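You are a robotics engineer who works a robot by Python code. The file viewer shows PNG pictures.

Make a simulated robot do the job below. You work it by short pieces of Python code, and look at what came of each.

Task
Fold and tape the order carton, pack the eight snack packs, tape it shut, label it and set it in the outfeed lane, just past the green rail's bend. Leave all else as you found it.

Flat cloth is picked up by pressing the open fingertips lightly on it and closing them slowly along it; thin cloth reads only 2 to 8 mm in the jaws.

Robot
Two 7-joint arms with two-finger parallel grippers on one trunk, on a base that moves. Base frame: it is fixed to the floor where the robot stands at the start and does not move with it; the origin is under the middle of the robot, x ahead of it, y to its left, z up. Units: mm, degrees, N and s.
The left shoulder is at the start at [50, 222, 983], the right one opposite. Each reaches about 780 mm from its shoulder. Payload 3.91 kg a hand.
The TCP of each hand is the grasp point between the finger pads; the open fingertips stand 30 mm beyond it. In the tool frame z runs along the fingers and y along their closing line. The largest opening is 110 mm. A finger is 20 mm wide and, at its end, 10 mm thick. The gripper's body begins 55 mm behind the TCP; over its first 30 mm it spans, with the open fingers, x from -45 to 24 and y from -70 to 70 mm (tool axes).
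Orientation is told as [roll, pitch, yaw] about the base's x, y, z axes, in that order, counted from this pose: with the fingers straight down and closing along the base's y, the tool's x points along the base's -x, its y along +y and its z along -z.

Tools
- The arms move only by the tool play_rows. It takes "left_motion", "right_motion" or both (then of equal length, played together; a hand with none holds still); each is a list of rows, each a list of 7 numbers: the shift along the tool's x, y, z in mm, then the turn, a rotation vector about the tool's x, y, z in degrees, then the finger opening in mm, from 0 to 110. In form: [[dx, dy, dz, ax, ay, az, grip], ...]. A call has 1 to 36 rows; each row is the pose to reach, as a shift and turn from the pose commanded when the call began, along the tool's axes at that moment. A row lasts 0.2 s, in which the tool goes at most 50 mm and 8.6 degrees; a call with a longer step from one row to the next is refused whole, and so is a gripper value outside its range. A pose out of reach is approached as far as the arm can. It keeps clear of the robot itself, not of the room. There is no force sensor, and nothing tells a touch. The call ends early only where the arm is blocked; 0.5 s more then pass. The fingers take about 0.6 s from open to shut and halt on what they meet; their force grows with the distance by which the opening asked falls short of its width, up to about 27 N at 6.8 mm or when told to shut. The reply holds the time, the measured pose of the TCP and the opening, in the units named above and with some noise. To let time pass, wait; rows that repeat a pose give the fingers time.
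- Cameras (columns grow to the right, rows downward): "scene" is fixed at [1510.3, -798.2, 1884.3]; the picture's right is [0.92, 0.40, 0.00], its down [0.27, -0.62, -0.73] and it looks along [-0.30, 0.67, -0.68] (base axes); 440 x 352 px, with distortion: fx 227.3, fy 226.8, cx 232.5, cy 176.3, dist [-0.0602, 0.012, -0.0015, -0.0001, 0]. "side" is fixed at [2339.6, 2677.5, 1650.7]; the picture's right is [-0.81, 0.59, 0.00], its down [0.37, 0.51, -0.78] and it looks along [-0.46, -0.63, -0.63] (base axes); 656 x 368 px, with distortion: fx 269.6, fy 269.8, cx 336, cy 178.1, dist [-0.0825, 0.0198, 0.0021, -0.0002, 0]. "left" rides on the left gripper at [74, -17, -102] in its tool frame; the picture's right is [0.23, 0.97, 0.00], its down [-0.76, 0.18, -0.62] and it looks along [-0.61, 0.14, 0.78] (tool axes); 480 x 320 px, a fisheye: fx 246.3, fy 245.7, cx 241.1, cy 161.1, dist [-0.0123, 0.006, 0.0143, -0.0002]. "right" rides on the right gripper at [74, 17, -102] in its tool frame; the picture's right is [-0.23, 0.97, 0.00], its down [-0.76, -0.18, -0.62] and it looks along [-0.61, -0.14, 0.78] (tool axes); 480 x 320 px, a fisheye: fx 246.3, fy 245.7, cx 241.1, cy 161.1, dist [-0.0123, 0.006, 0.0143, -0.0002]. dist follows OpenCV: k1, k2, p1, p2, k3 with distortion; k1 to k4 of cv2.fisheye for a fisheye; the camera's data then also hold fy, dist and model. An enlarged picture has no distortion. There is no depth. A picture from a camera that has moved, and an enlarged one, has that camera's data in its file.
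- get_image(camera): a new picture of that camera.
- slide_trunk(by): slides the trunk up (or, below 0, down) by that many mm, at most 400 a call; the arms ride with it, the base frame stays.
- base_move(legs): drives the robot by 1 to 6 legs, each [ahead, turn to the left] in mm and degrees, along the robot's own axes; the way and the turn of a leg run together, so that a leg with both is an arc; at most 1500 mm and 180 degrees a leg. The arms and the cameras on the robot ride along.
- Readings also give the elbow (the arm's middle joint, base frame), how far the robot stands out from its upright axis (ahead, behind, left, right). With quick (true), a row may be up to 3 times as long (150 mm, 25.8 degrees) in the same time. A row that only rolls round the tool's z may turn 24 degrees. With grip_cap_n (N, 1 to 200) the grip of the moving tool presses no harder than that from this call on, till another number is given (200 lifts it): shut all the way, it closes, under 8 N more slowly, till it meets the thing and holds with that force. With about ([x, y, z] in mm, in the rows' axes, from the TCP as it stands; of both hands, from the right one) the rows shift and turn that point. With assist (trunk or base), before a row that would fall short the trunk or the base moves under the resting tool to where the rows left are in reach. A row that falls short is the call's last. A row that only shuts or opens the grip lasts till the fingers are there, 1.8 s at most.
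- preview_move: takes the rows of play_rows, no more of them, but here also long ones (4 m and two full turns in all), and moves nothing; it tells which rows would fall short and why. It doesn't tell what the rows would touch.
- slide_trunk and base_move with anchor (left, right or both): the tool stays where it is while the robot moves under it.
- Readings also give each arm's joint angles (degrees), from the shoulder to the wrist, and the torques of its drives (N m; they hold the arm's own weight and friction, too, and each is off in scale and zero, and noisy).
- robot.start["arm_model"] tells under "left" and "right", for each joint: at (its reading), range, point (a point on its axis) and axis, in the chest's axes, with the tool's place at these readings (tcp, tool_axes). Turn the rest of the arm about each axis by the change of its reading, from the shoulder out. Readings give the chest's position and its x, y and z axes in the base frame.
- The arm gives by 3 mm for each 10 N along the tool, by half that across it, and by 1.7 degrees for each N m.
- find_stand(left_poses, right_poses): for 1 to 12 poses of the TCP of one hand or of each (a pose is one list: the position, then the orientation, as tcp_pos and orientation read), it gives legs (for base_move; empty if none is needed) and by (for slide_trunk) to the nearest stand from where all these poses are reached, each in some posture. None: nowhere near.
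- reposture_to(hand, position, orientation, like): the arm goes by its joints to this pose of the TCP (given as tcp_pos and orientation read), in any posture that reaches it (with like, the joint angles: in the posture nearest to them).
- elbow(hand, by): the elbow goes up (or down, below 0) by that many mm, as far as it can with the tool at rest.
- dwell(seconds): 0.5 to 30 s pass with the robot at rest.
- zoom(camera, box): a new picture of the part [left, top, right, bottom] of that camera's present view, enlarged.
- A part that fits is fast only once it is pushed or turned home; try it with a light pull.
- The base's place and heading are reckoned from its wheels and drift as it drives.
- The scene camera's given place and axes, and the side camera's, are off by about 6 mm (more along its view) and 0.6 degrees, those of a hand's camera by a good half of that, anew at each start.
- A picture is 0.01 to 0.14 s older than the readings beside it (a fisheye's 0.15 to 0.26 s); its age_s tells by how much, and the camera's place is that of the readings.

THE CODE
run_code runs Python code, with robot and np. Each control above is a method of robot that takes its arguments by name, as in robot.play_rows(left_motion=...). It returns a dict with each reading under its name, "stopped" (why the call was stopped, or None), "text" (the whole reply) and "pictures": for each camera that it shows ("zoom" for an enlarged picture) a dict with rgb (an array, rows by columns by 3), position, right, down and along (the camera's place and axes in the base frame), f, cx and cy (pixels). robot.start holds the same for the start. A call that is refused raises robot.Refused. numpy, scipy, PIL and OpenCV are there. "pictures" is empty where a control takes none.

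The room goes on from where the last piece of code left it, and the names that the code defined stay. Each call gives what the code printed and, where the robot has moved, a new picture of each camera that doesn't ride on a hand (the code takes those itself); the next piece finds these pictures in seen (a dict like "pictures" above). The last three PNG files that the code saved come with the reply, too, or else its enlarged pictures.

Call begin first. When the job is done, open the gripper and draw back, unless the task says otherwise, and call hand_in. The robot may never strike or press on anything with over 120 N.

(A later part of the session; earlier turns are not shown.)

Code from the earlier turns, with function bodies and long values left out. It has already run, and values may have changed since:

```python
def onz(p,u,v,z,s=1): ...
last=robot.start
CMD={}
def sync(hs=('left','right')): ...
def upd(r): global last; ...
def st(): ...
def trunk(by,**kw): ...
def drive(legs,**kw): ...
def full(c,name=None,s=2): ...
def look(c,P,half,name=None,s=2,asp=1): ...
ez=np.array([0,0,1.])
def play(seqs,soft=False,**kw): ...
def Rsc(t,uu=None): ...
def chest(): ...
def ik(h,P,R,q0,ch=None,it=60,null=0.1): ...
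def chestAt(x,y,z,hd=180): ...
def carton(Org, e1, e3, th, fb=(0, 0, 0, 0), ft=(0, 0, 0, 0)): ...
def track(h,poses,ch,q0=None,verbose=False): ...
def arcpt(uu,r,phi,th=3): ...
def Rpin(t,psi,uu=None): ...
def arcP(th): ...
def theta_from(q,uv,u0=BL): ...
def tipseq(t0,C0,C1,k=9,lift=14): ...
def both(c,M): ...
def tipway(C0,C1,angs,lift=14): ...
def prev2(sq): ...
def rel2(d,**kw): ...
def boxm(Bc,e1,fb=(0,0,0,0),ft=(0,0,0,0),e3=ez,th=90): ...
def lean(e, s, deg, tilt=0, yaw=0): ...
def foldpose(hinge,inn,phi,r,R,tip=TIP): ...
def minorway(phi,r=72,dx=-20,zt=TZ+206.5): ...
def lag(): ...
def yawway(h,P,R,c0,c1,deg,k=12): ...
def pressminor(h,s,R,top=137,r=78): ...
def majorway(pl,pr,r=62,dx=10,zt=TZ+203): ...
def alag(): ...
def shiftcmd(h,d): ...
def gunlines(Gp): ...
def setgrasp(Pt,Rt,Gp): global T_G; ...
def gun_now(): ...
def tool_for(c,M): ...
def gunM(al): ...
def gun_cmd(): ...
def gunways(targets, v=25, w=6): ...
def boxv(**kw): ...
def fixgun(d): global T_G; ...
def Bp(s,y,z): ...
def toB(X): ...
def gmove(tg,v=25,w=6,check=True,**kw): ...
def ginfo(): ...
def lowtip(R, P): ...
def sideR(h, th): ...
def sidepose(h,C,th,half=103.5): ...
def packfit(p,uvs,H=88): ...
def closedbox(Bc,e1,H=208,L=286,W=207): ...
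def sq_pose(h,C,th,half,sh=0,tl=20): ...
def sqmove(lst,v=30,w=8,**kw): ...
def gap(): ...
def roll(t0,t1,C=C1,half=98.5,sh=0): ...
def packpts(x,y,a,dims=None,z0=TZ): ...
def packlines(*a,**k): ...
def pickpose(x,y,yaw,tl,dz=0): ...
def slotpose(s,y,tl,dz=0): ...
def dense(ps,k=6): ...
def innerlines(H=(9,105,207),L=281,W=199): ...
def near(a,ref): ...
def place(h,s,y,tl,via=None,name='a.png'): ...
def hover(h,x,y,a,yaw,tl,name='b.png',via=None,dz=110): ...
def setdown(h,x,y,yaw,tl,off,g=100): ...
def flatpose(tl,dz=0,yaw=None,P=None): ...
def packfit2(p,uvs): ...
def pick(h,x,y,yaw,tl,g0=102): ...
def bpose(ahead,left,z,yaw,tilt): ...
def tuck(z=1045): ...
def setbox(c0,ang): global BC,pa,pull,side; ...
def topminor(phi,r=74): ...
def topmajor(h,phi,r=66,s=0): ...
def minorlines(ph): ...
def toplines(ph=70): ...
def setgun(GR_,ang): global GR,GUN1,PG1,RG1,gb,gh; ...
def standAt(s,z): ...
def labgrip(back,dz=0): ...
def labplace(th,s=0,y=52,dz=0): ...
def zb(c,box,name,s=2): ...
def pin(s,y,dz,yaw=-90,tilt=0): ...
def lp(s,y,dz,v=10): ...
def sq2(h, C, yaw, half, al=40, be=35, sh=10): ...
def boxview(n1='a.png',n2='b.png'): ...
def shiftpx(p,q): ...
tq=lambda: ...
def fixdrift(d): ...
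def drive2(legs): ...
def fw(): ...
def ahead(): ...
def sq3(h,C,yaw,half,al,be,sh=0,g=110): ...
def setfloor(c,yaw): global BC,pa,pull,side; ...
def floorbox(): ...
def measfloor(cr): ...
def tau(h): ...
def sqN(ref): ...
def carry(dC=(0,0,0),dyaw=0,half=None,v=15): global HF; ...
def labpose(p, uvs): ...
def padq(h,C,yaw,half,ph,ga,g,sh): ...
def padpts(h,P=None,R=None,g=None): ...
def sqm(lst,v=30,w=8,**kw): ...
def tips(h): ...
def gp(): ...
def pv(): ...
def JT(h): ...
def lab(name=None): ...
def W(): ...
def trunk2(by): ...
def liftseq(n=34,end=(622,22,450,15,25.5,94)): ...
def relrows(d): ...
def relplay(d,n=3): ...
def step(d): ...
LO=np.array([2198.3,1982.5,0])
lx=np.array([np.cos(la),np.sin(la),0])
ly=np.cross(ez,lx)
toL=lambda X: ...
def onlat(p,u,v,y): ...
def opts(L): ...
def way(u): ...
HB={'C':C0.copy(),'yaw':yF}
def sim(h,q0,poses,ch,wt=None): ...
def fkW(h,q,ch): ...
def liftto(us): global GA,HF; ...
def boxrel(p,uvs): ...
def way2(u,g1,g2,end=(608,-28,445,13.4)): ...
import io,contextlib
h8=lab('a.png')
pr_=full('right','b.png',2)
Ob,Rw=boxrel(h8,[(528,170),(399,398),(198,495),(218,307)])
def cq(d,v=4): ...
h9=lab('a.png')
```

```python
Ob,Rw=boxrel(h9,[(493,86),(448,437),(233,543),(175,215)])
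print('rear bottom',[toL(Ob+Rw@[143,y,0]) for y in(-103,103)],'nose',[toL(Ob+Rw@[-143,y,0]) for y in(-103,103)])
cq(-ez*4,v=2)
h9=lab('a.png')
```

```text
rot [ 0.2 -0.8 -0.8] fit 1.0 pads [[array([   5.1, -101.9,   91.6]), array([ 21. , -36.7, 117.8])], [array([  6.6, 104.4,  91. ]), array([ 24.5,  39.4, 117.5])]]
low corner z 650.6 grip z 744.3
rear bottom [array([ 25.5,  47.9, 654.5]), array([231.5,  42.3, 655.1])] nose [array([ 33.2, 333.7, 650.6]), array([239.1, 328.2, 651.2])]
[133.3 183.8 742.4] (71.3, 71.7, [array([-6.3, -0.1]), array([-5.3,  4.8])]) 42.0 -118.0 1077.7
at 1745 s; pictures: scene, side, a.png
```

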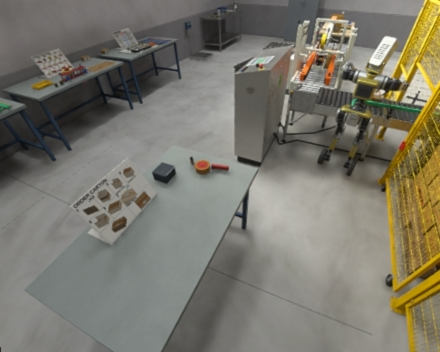

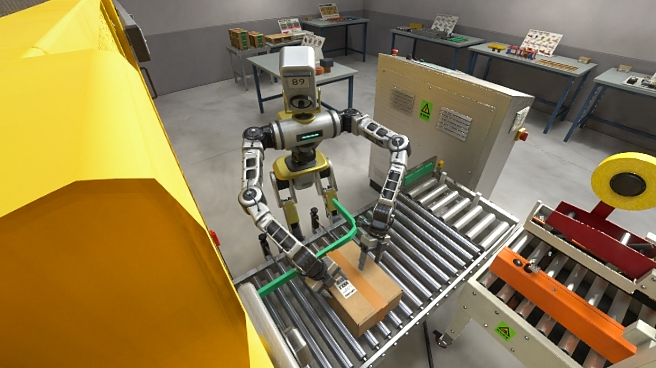

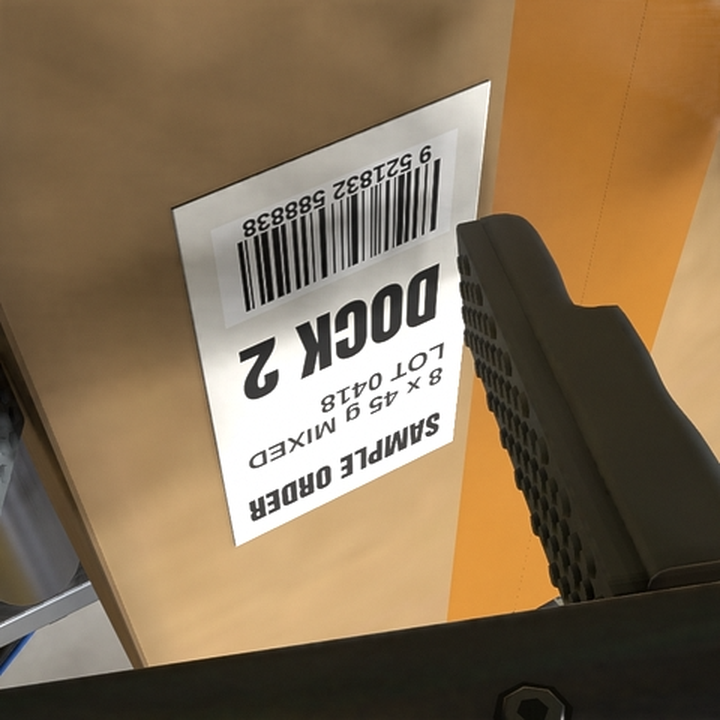

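```python
cq(-ez*2,v=2)
with contextlib.redirect_stdout(io.StringIO()): carry((0,0,0),half=103,v=2)
print(W(),gp()); carry((0,0,0),half=120,v=5); print(W())
carry((0,0,45),half=128,v=12)
trunk(150); st()
V0=look('side',(1990,2280,700),85,'a.png',1.5,asp=1.5)
upd(robot.dwell(seconds=5))
V1=look('side',(1990,2280,700),85,'c.png',1.5,asp=1.5); print(shiftpx(V0,V1))
```

```text
[132.9 183.9 742.3] (71.3, 71.6, [array([-6.4,  0.1]), array([-5.9,  4.4])]) 41.0 -119.0 1083.8
(69.9, 70.1, [array([-0.3, -1.2]), array([1. , 1.3])]) (np.float64(106.4), array([2355.7, 2143.7,  739.8]))
note: right off by [ 2.6 -3.1 -2.6]
(np.float64(122.3), array([2357. , 2143.2,  740.3])) 120 [array([3.6, 0.4, 8.2]), array([ 1.4, -1.3, 11.6])]
(69.9, 70.1, [array([-0.2, -1.2]), array([0.3, 1. ])])
note: left off by [-1.2  0.1 -4. ]
note: right off by [ 0.9 -4.  -2.9]
(np.float64(129.5), array([2356.1, 2142.6,  785. ])) 128 [array([ 6.3, -1.4,  6.4]), array([ 1.8, -1.6, 10.7])]
left [2244.  2152.3  976.3] [-26.1 -14.1  81. ] w 69.9 q [  95.5   26.5 -117.2   78.7  101.4  -37.6   58.6] elb [1910.3 2019.6 1251.6]
right [2463.3 2115.4  975.9] [ 25.7 -14.   81. ] w 70.1 q [ 77.4  21.2 -81.1  42.7 104.4 -68.8  -1.7] elb [2515.  1775.7 1175.4]
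t 1752.5 base [2097.8, 1593.4, 67.5] chest [2097.6, 1590.1, 1234.0] trunk [-475.0, 8.0] out [665.0, 293.0, 413.0, 374.0]
((-0.11694762272509251, -0.16133762303945787), 1.043037156422933)
at 1758 s; pictures: scene, side, a.png, c.png
```

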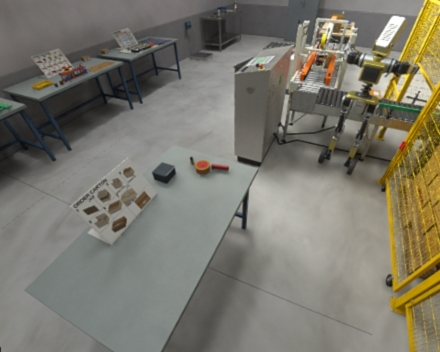

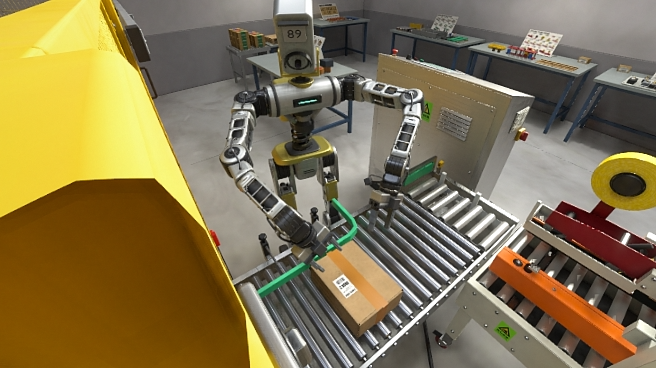

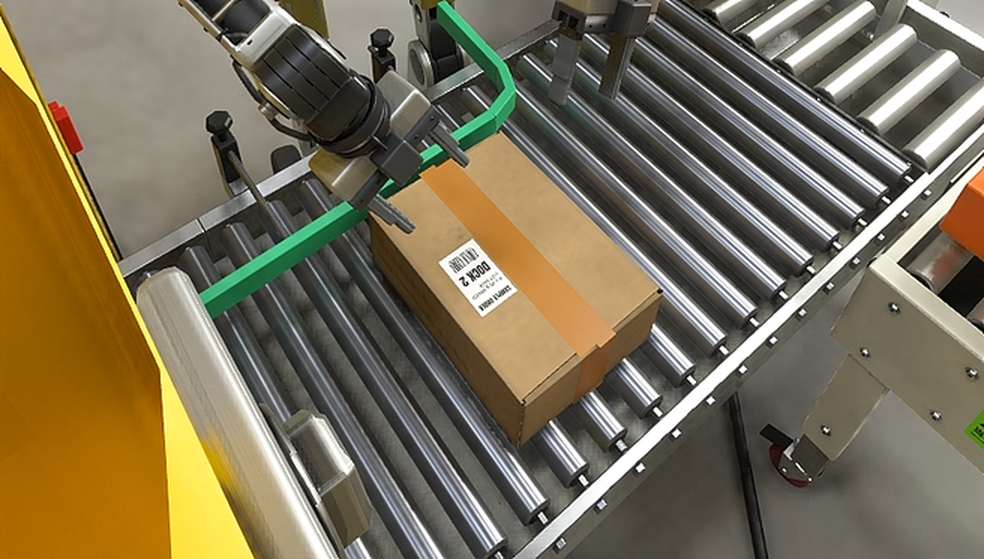

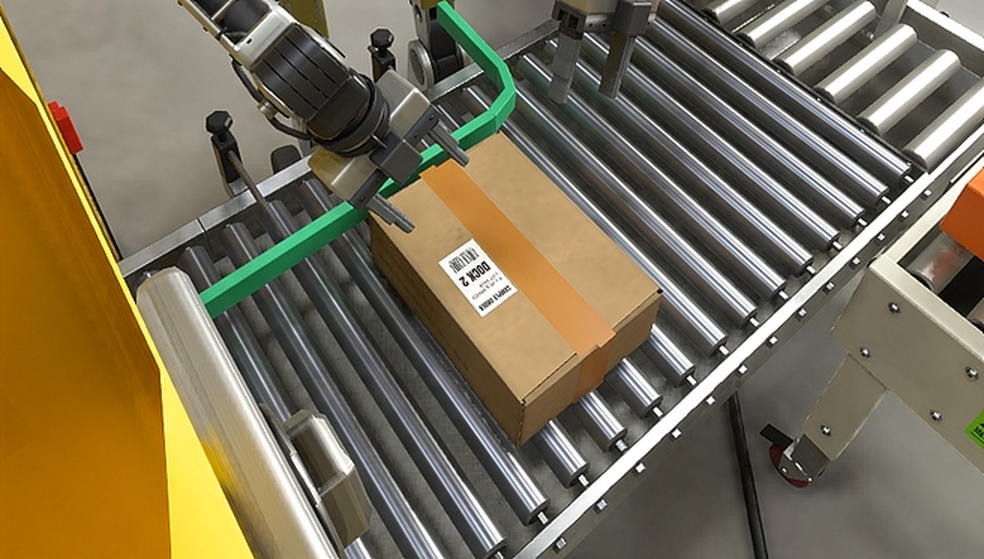

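```python
sync()
play({h:[(CMD[h][0],CMD[h][1],100)]*3 for h in('left','right')})
drive([[-200,0]])
pr_=full('right',None,2); Z=look('right',LO+lx*130+ly*150+[0,0,720],95,'a.png',2)
drive([[-250,0]]); st()
look('side',(1990,2300,700),60,'b.png',1.5,asp=1.5)
look('scene',(900,150,780),70,'c.png',2,asp=1.25);
```

```text
[2021.9, 1406.0, 67.3]
[1923.8, 1166.4, 67.4]
left [2070.8 1730.1  977.5] [-26.1 -14.2  80.9] w 100.2 q [  95.6   26.6 -117.2   78.7  101.4  -37.6   58.6] elb [1734.7 1602.  1249.7]
right [2292.  1690.5  977.1] [ 25.7 -14.2  80.8] w 99.7 q [ 77.5  21.3 -81.1  42.7 104.4 -68.9  -1.6] elb [2339.8 1348.7 1177.4]
t 1763.0 base [1923.8, 1166.4, 67.4] chest [1924.5, 1169.2, 1233.9] trunk [-476.0, 7.0] out [664.0, 293.0, 413.0, 374.0]
at 1763 s; pictures: scene, side, a.png, b.png, c.png
```

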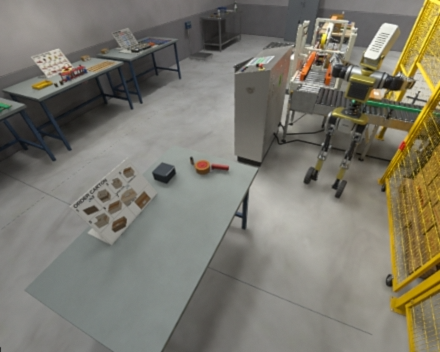

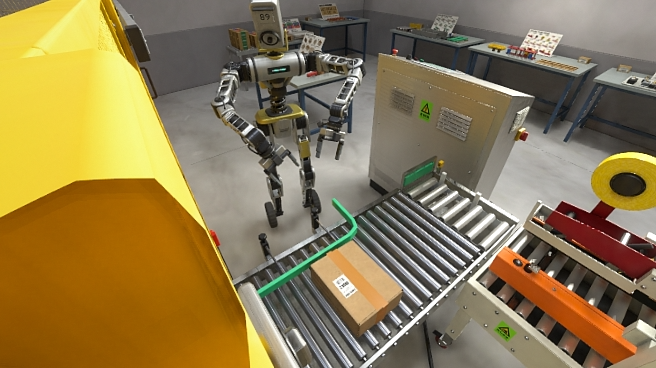

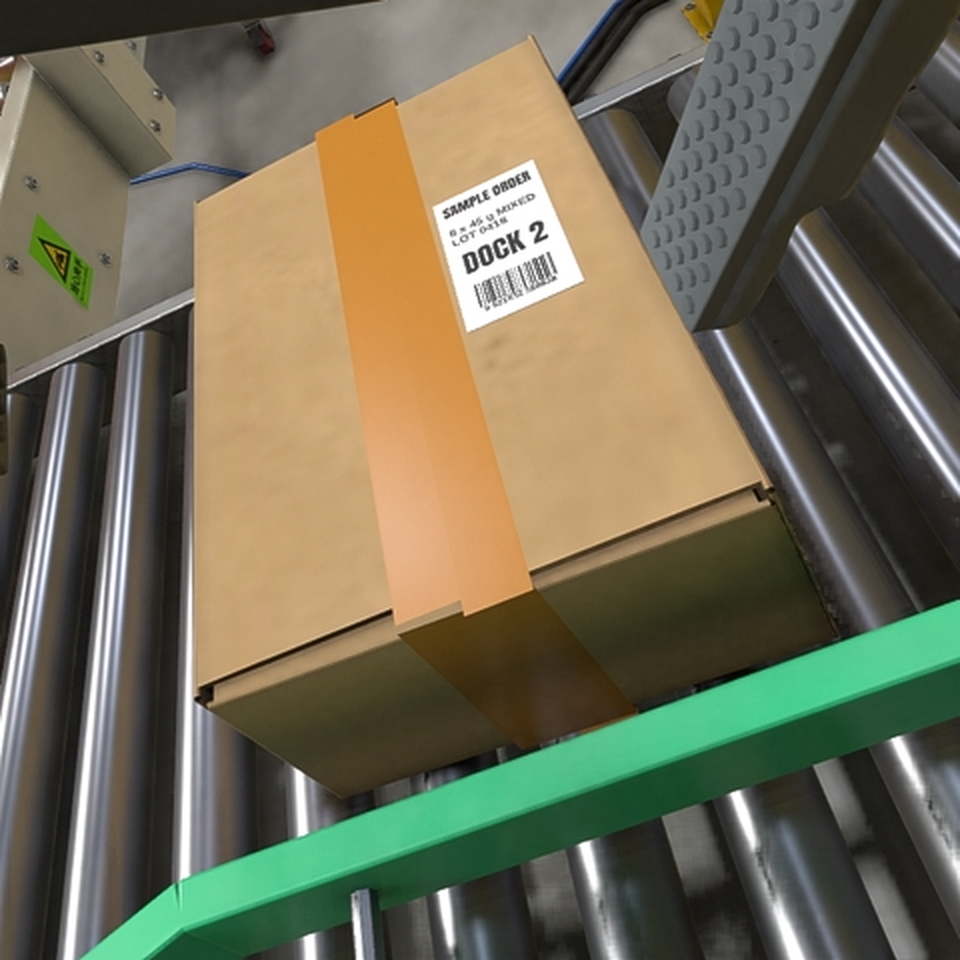

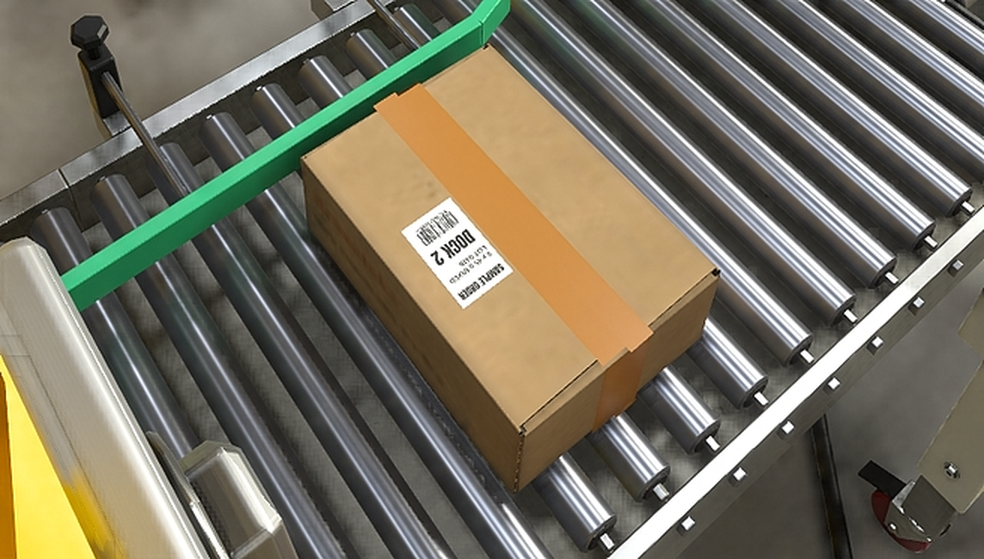

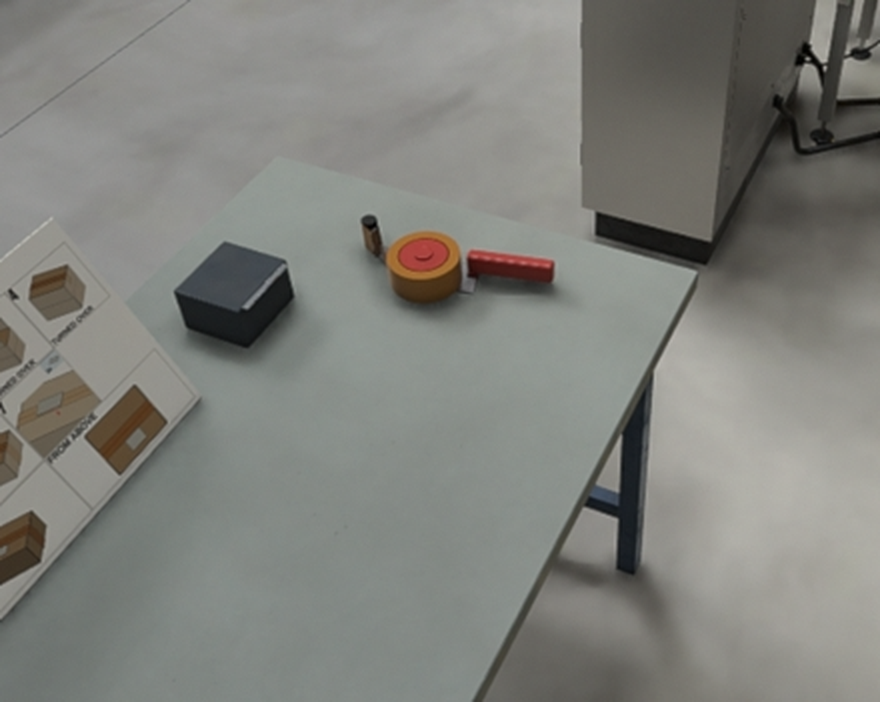

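```python
from PIL import Image
rows=[]
for c in('scene','side'):
    a=robot.start['pictures'][c]['rgb']; b=robot.get_image(camera=c)['pictures'][c]['rgb']
    im=np.hstack([a,b]).astype(np.uint8); Image.fromarray(im).resize((int(im.shape[1]*(1.7 if c=='scene' else 1.2)),int(im.shape[0]*(1.7 if c=='scene' else 1.2))),Image.LANCZOS).save(c+'_cmp.png')
st()
```

```text
left [2070.8 1730.1  977.5] [-26.1 -14.2  80.9] w 100.2 q [  95.6   26.6 -117.2   78.7  101.4  -37.6   58.6] elb [1734.7 1602.  1249.7]
right [2292.  1690.5  977.1] [ 25.7 -14.2  80.8] w 99.7 q [ 77.5  21.3 -81.1  42.7 104.4 -68.9  -1.6] elb [2339.8 1348.7 1177.4]
t 1763.0 base [1923.8, 1166.4, 67.4] chest [1924.5, 1169.2, 1233.9] trunk [-476.0, 7.0] out [664.0, 293.0, 413.0, 374.0]
at 1763 s; pictures: scene_cmp.png, side_cmp.png
```

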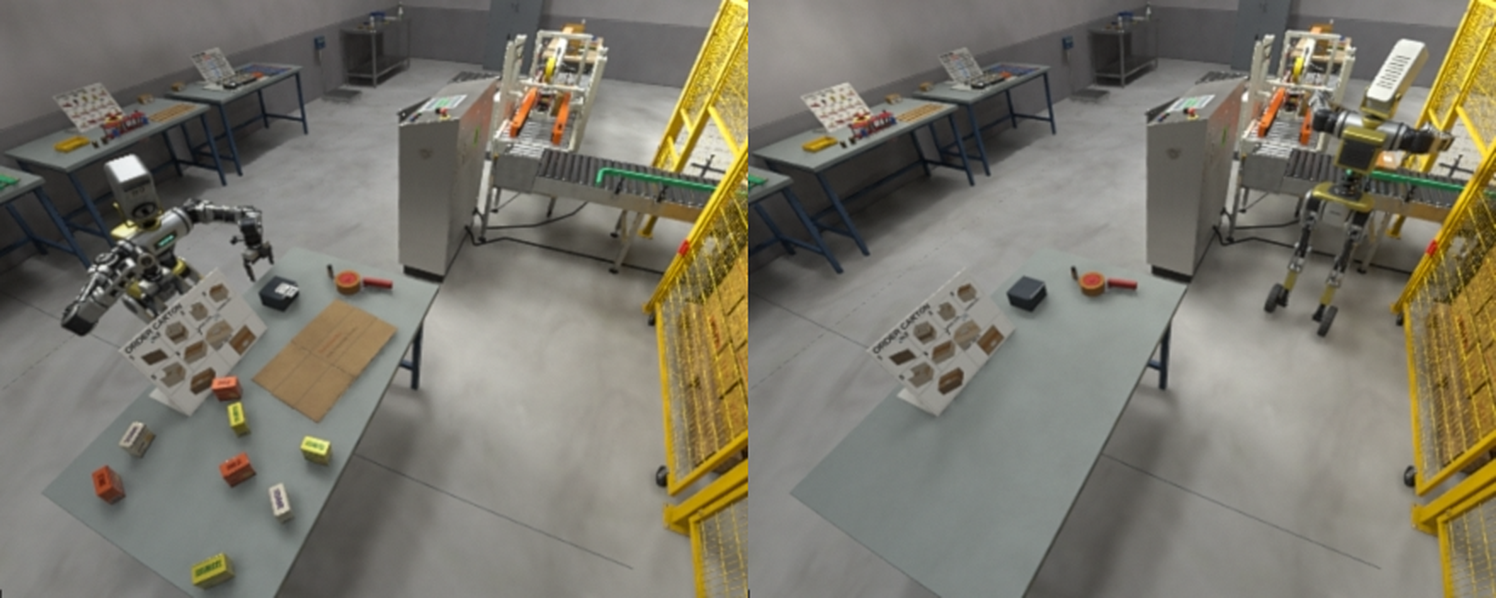

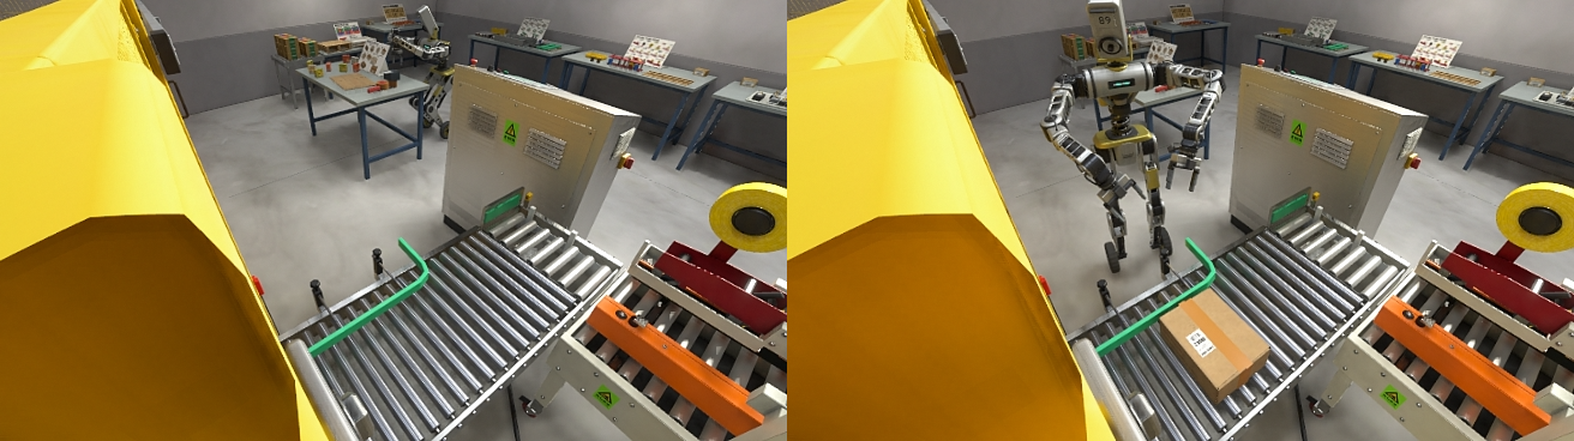

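Request:
hand_in()

```text
Handed in.
```

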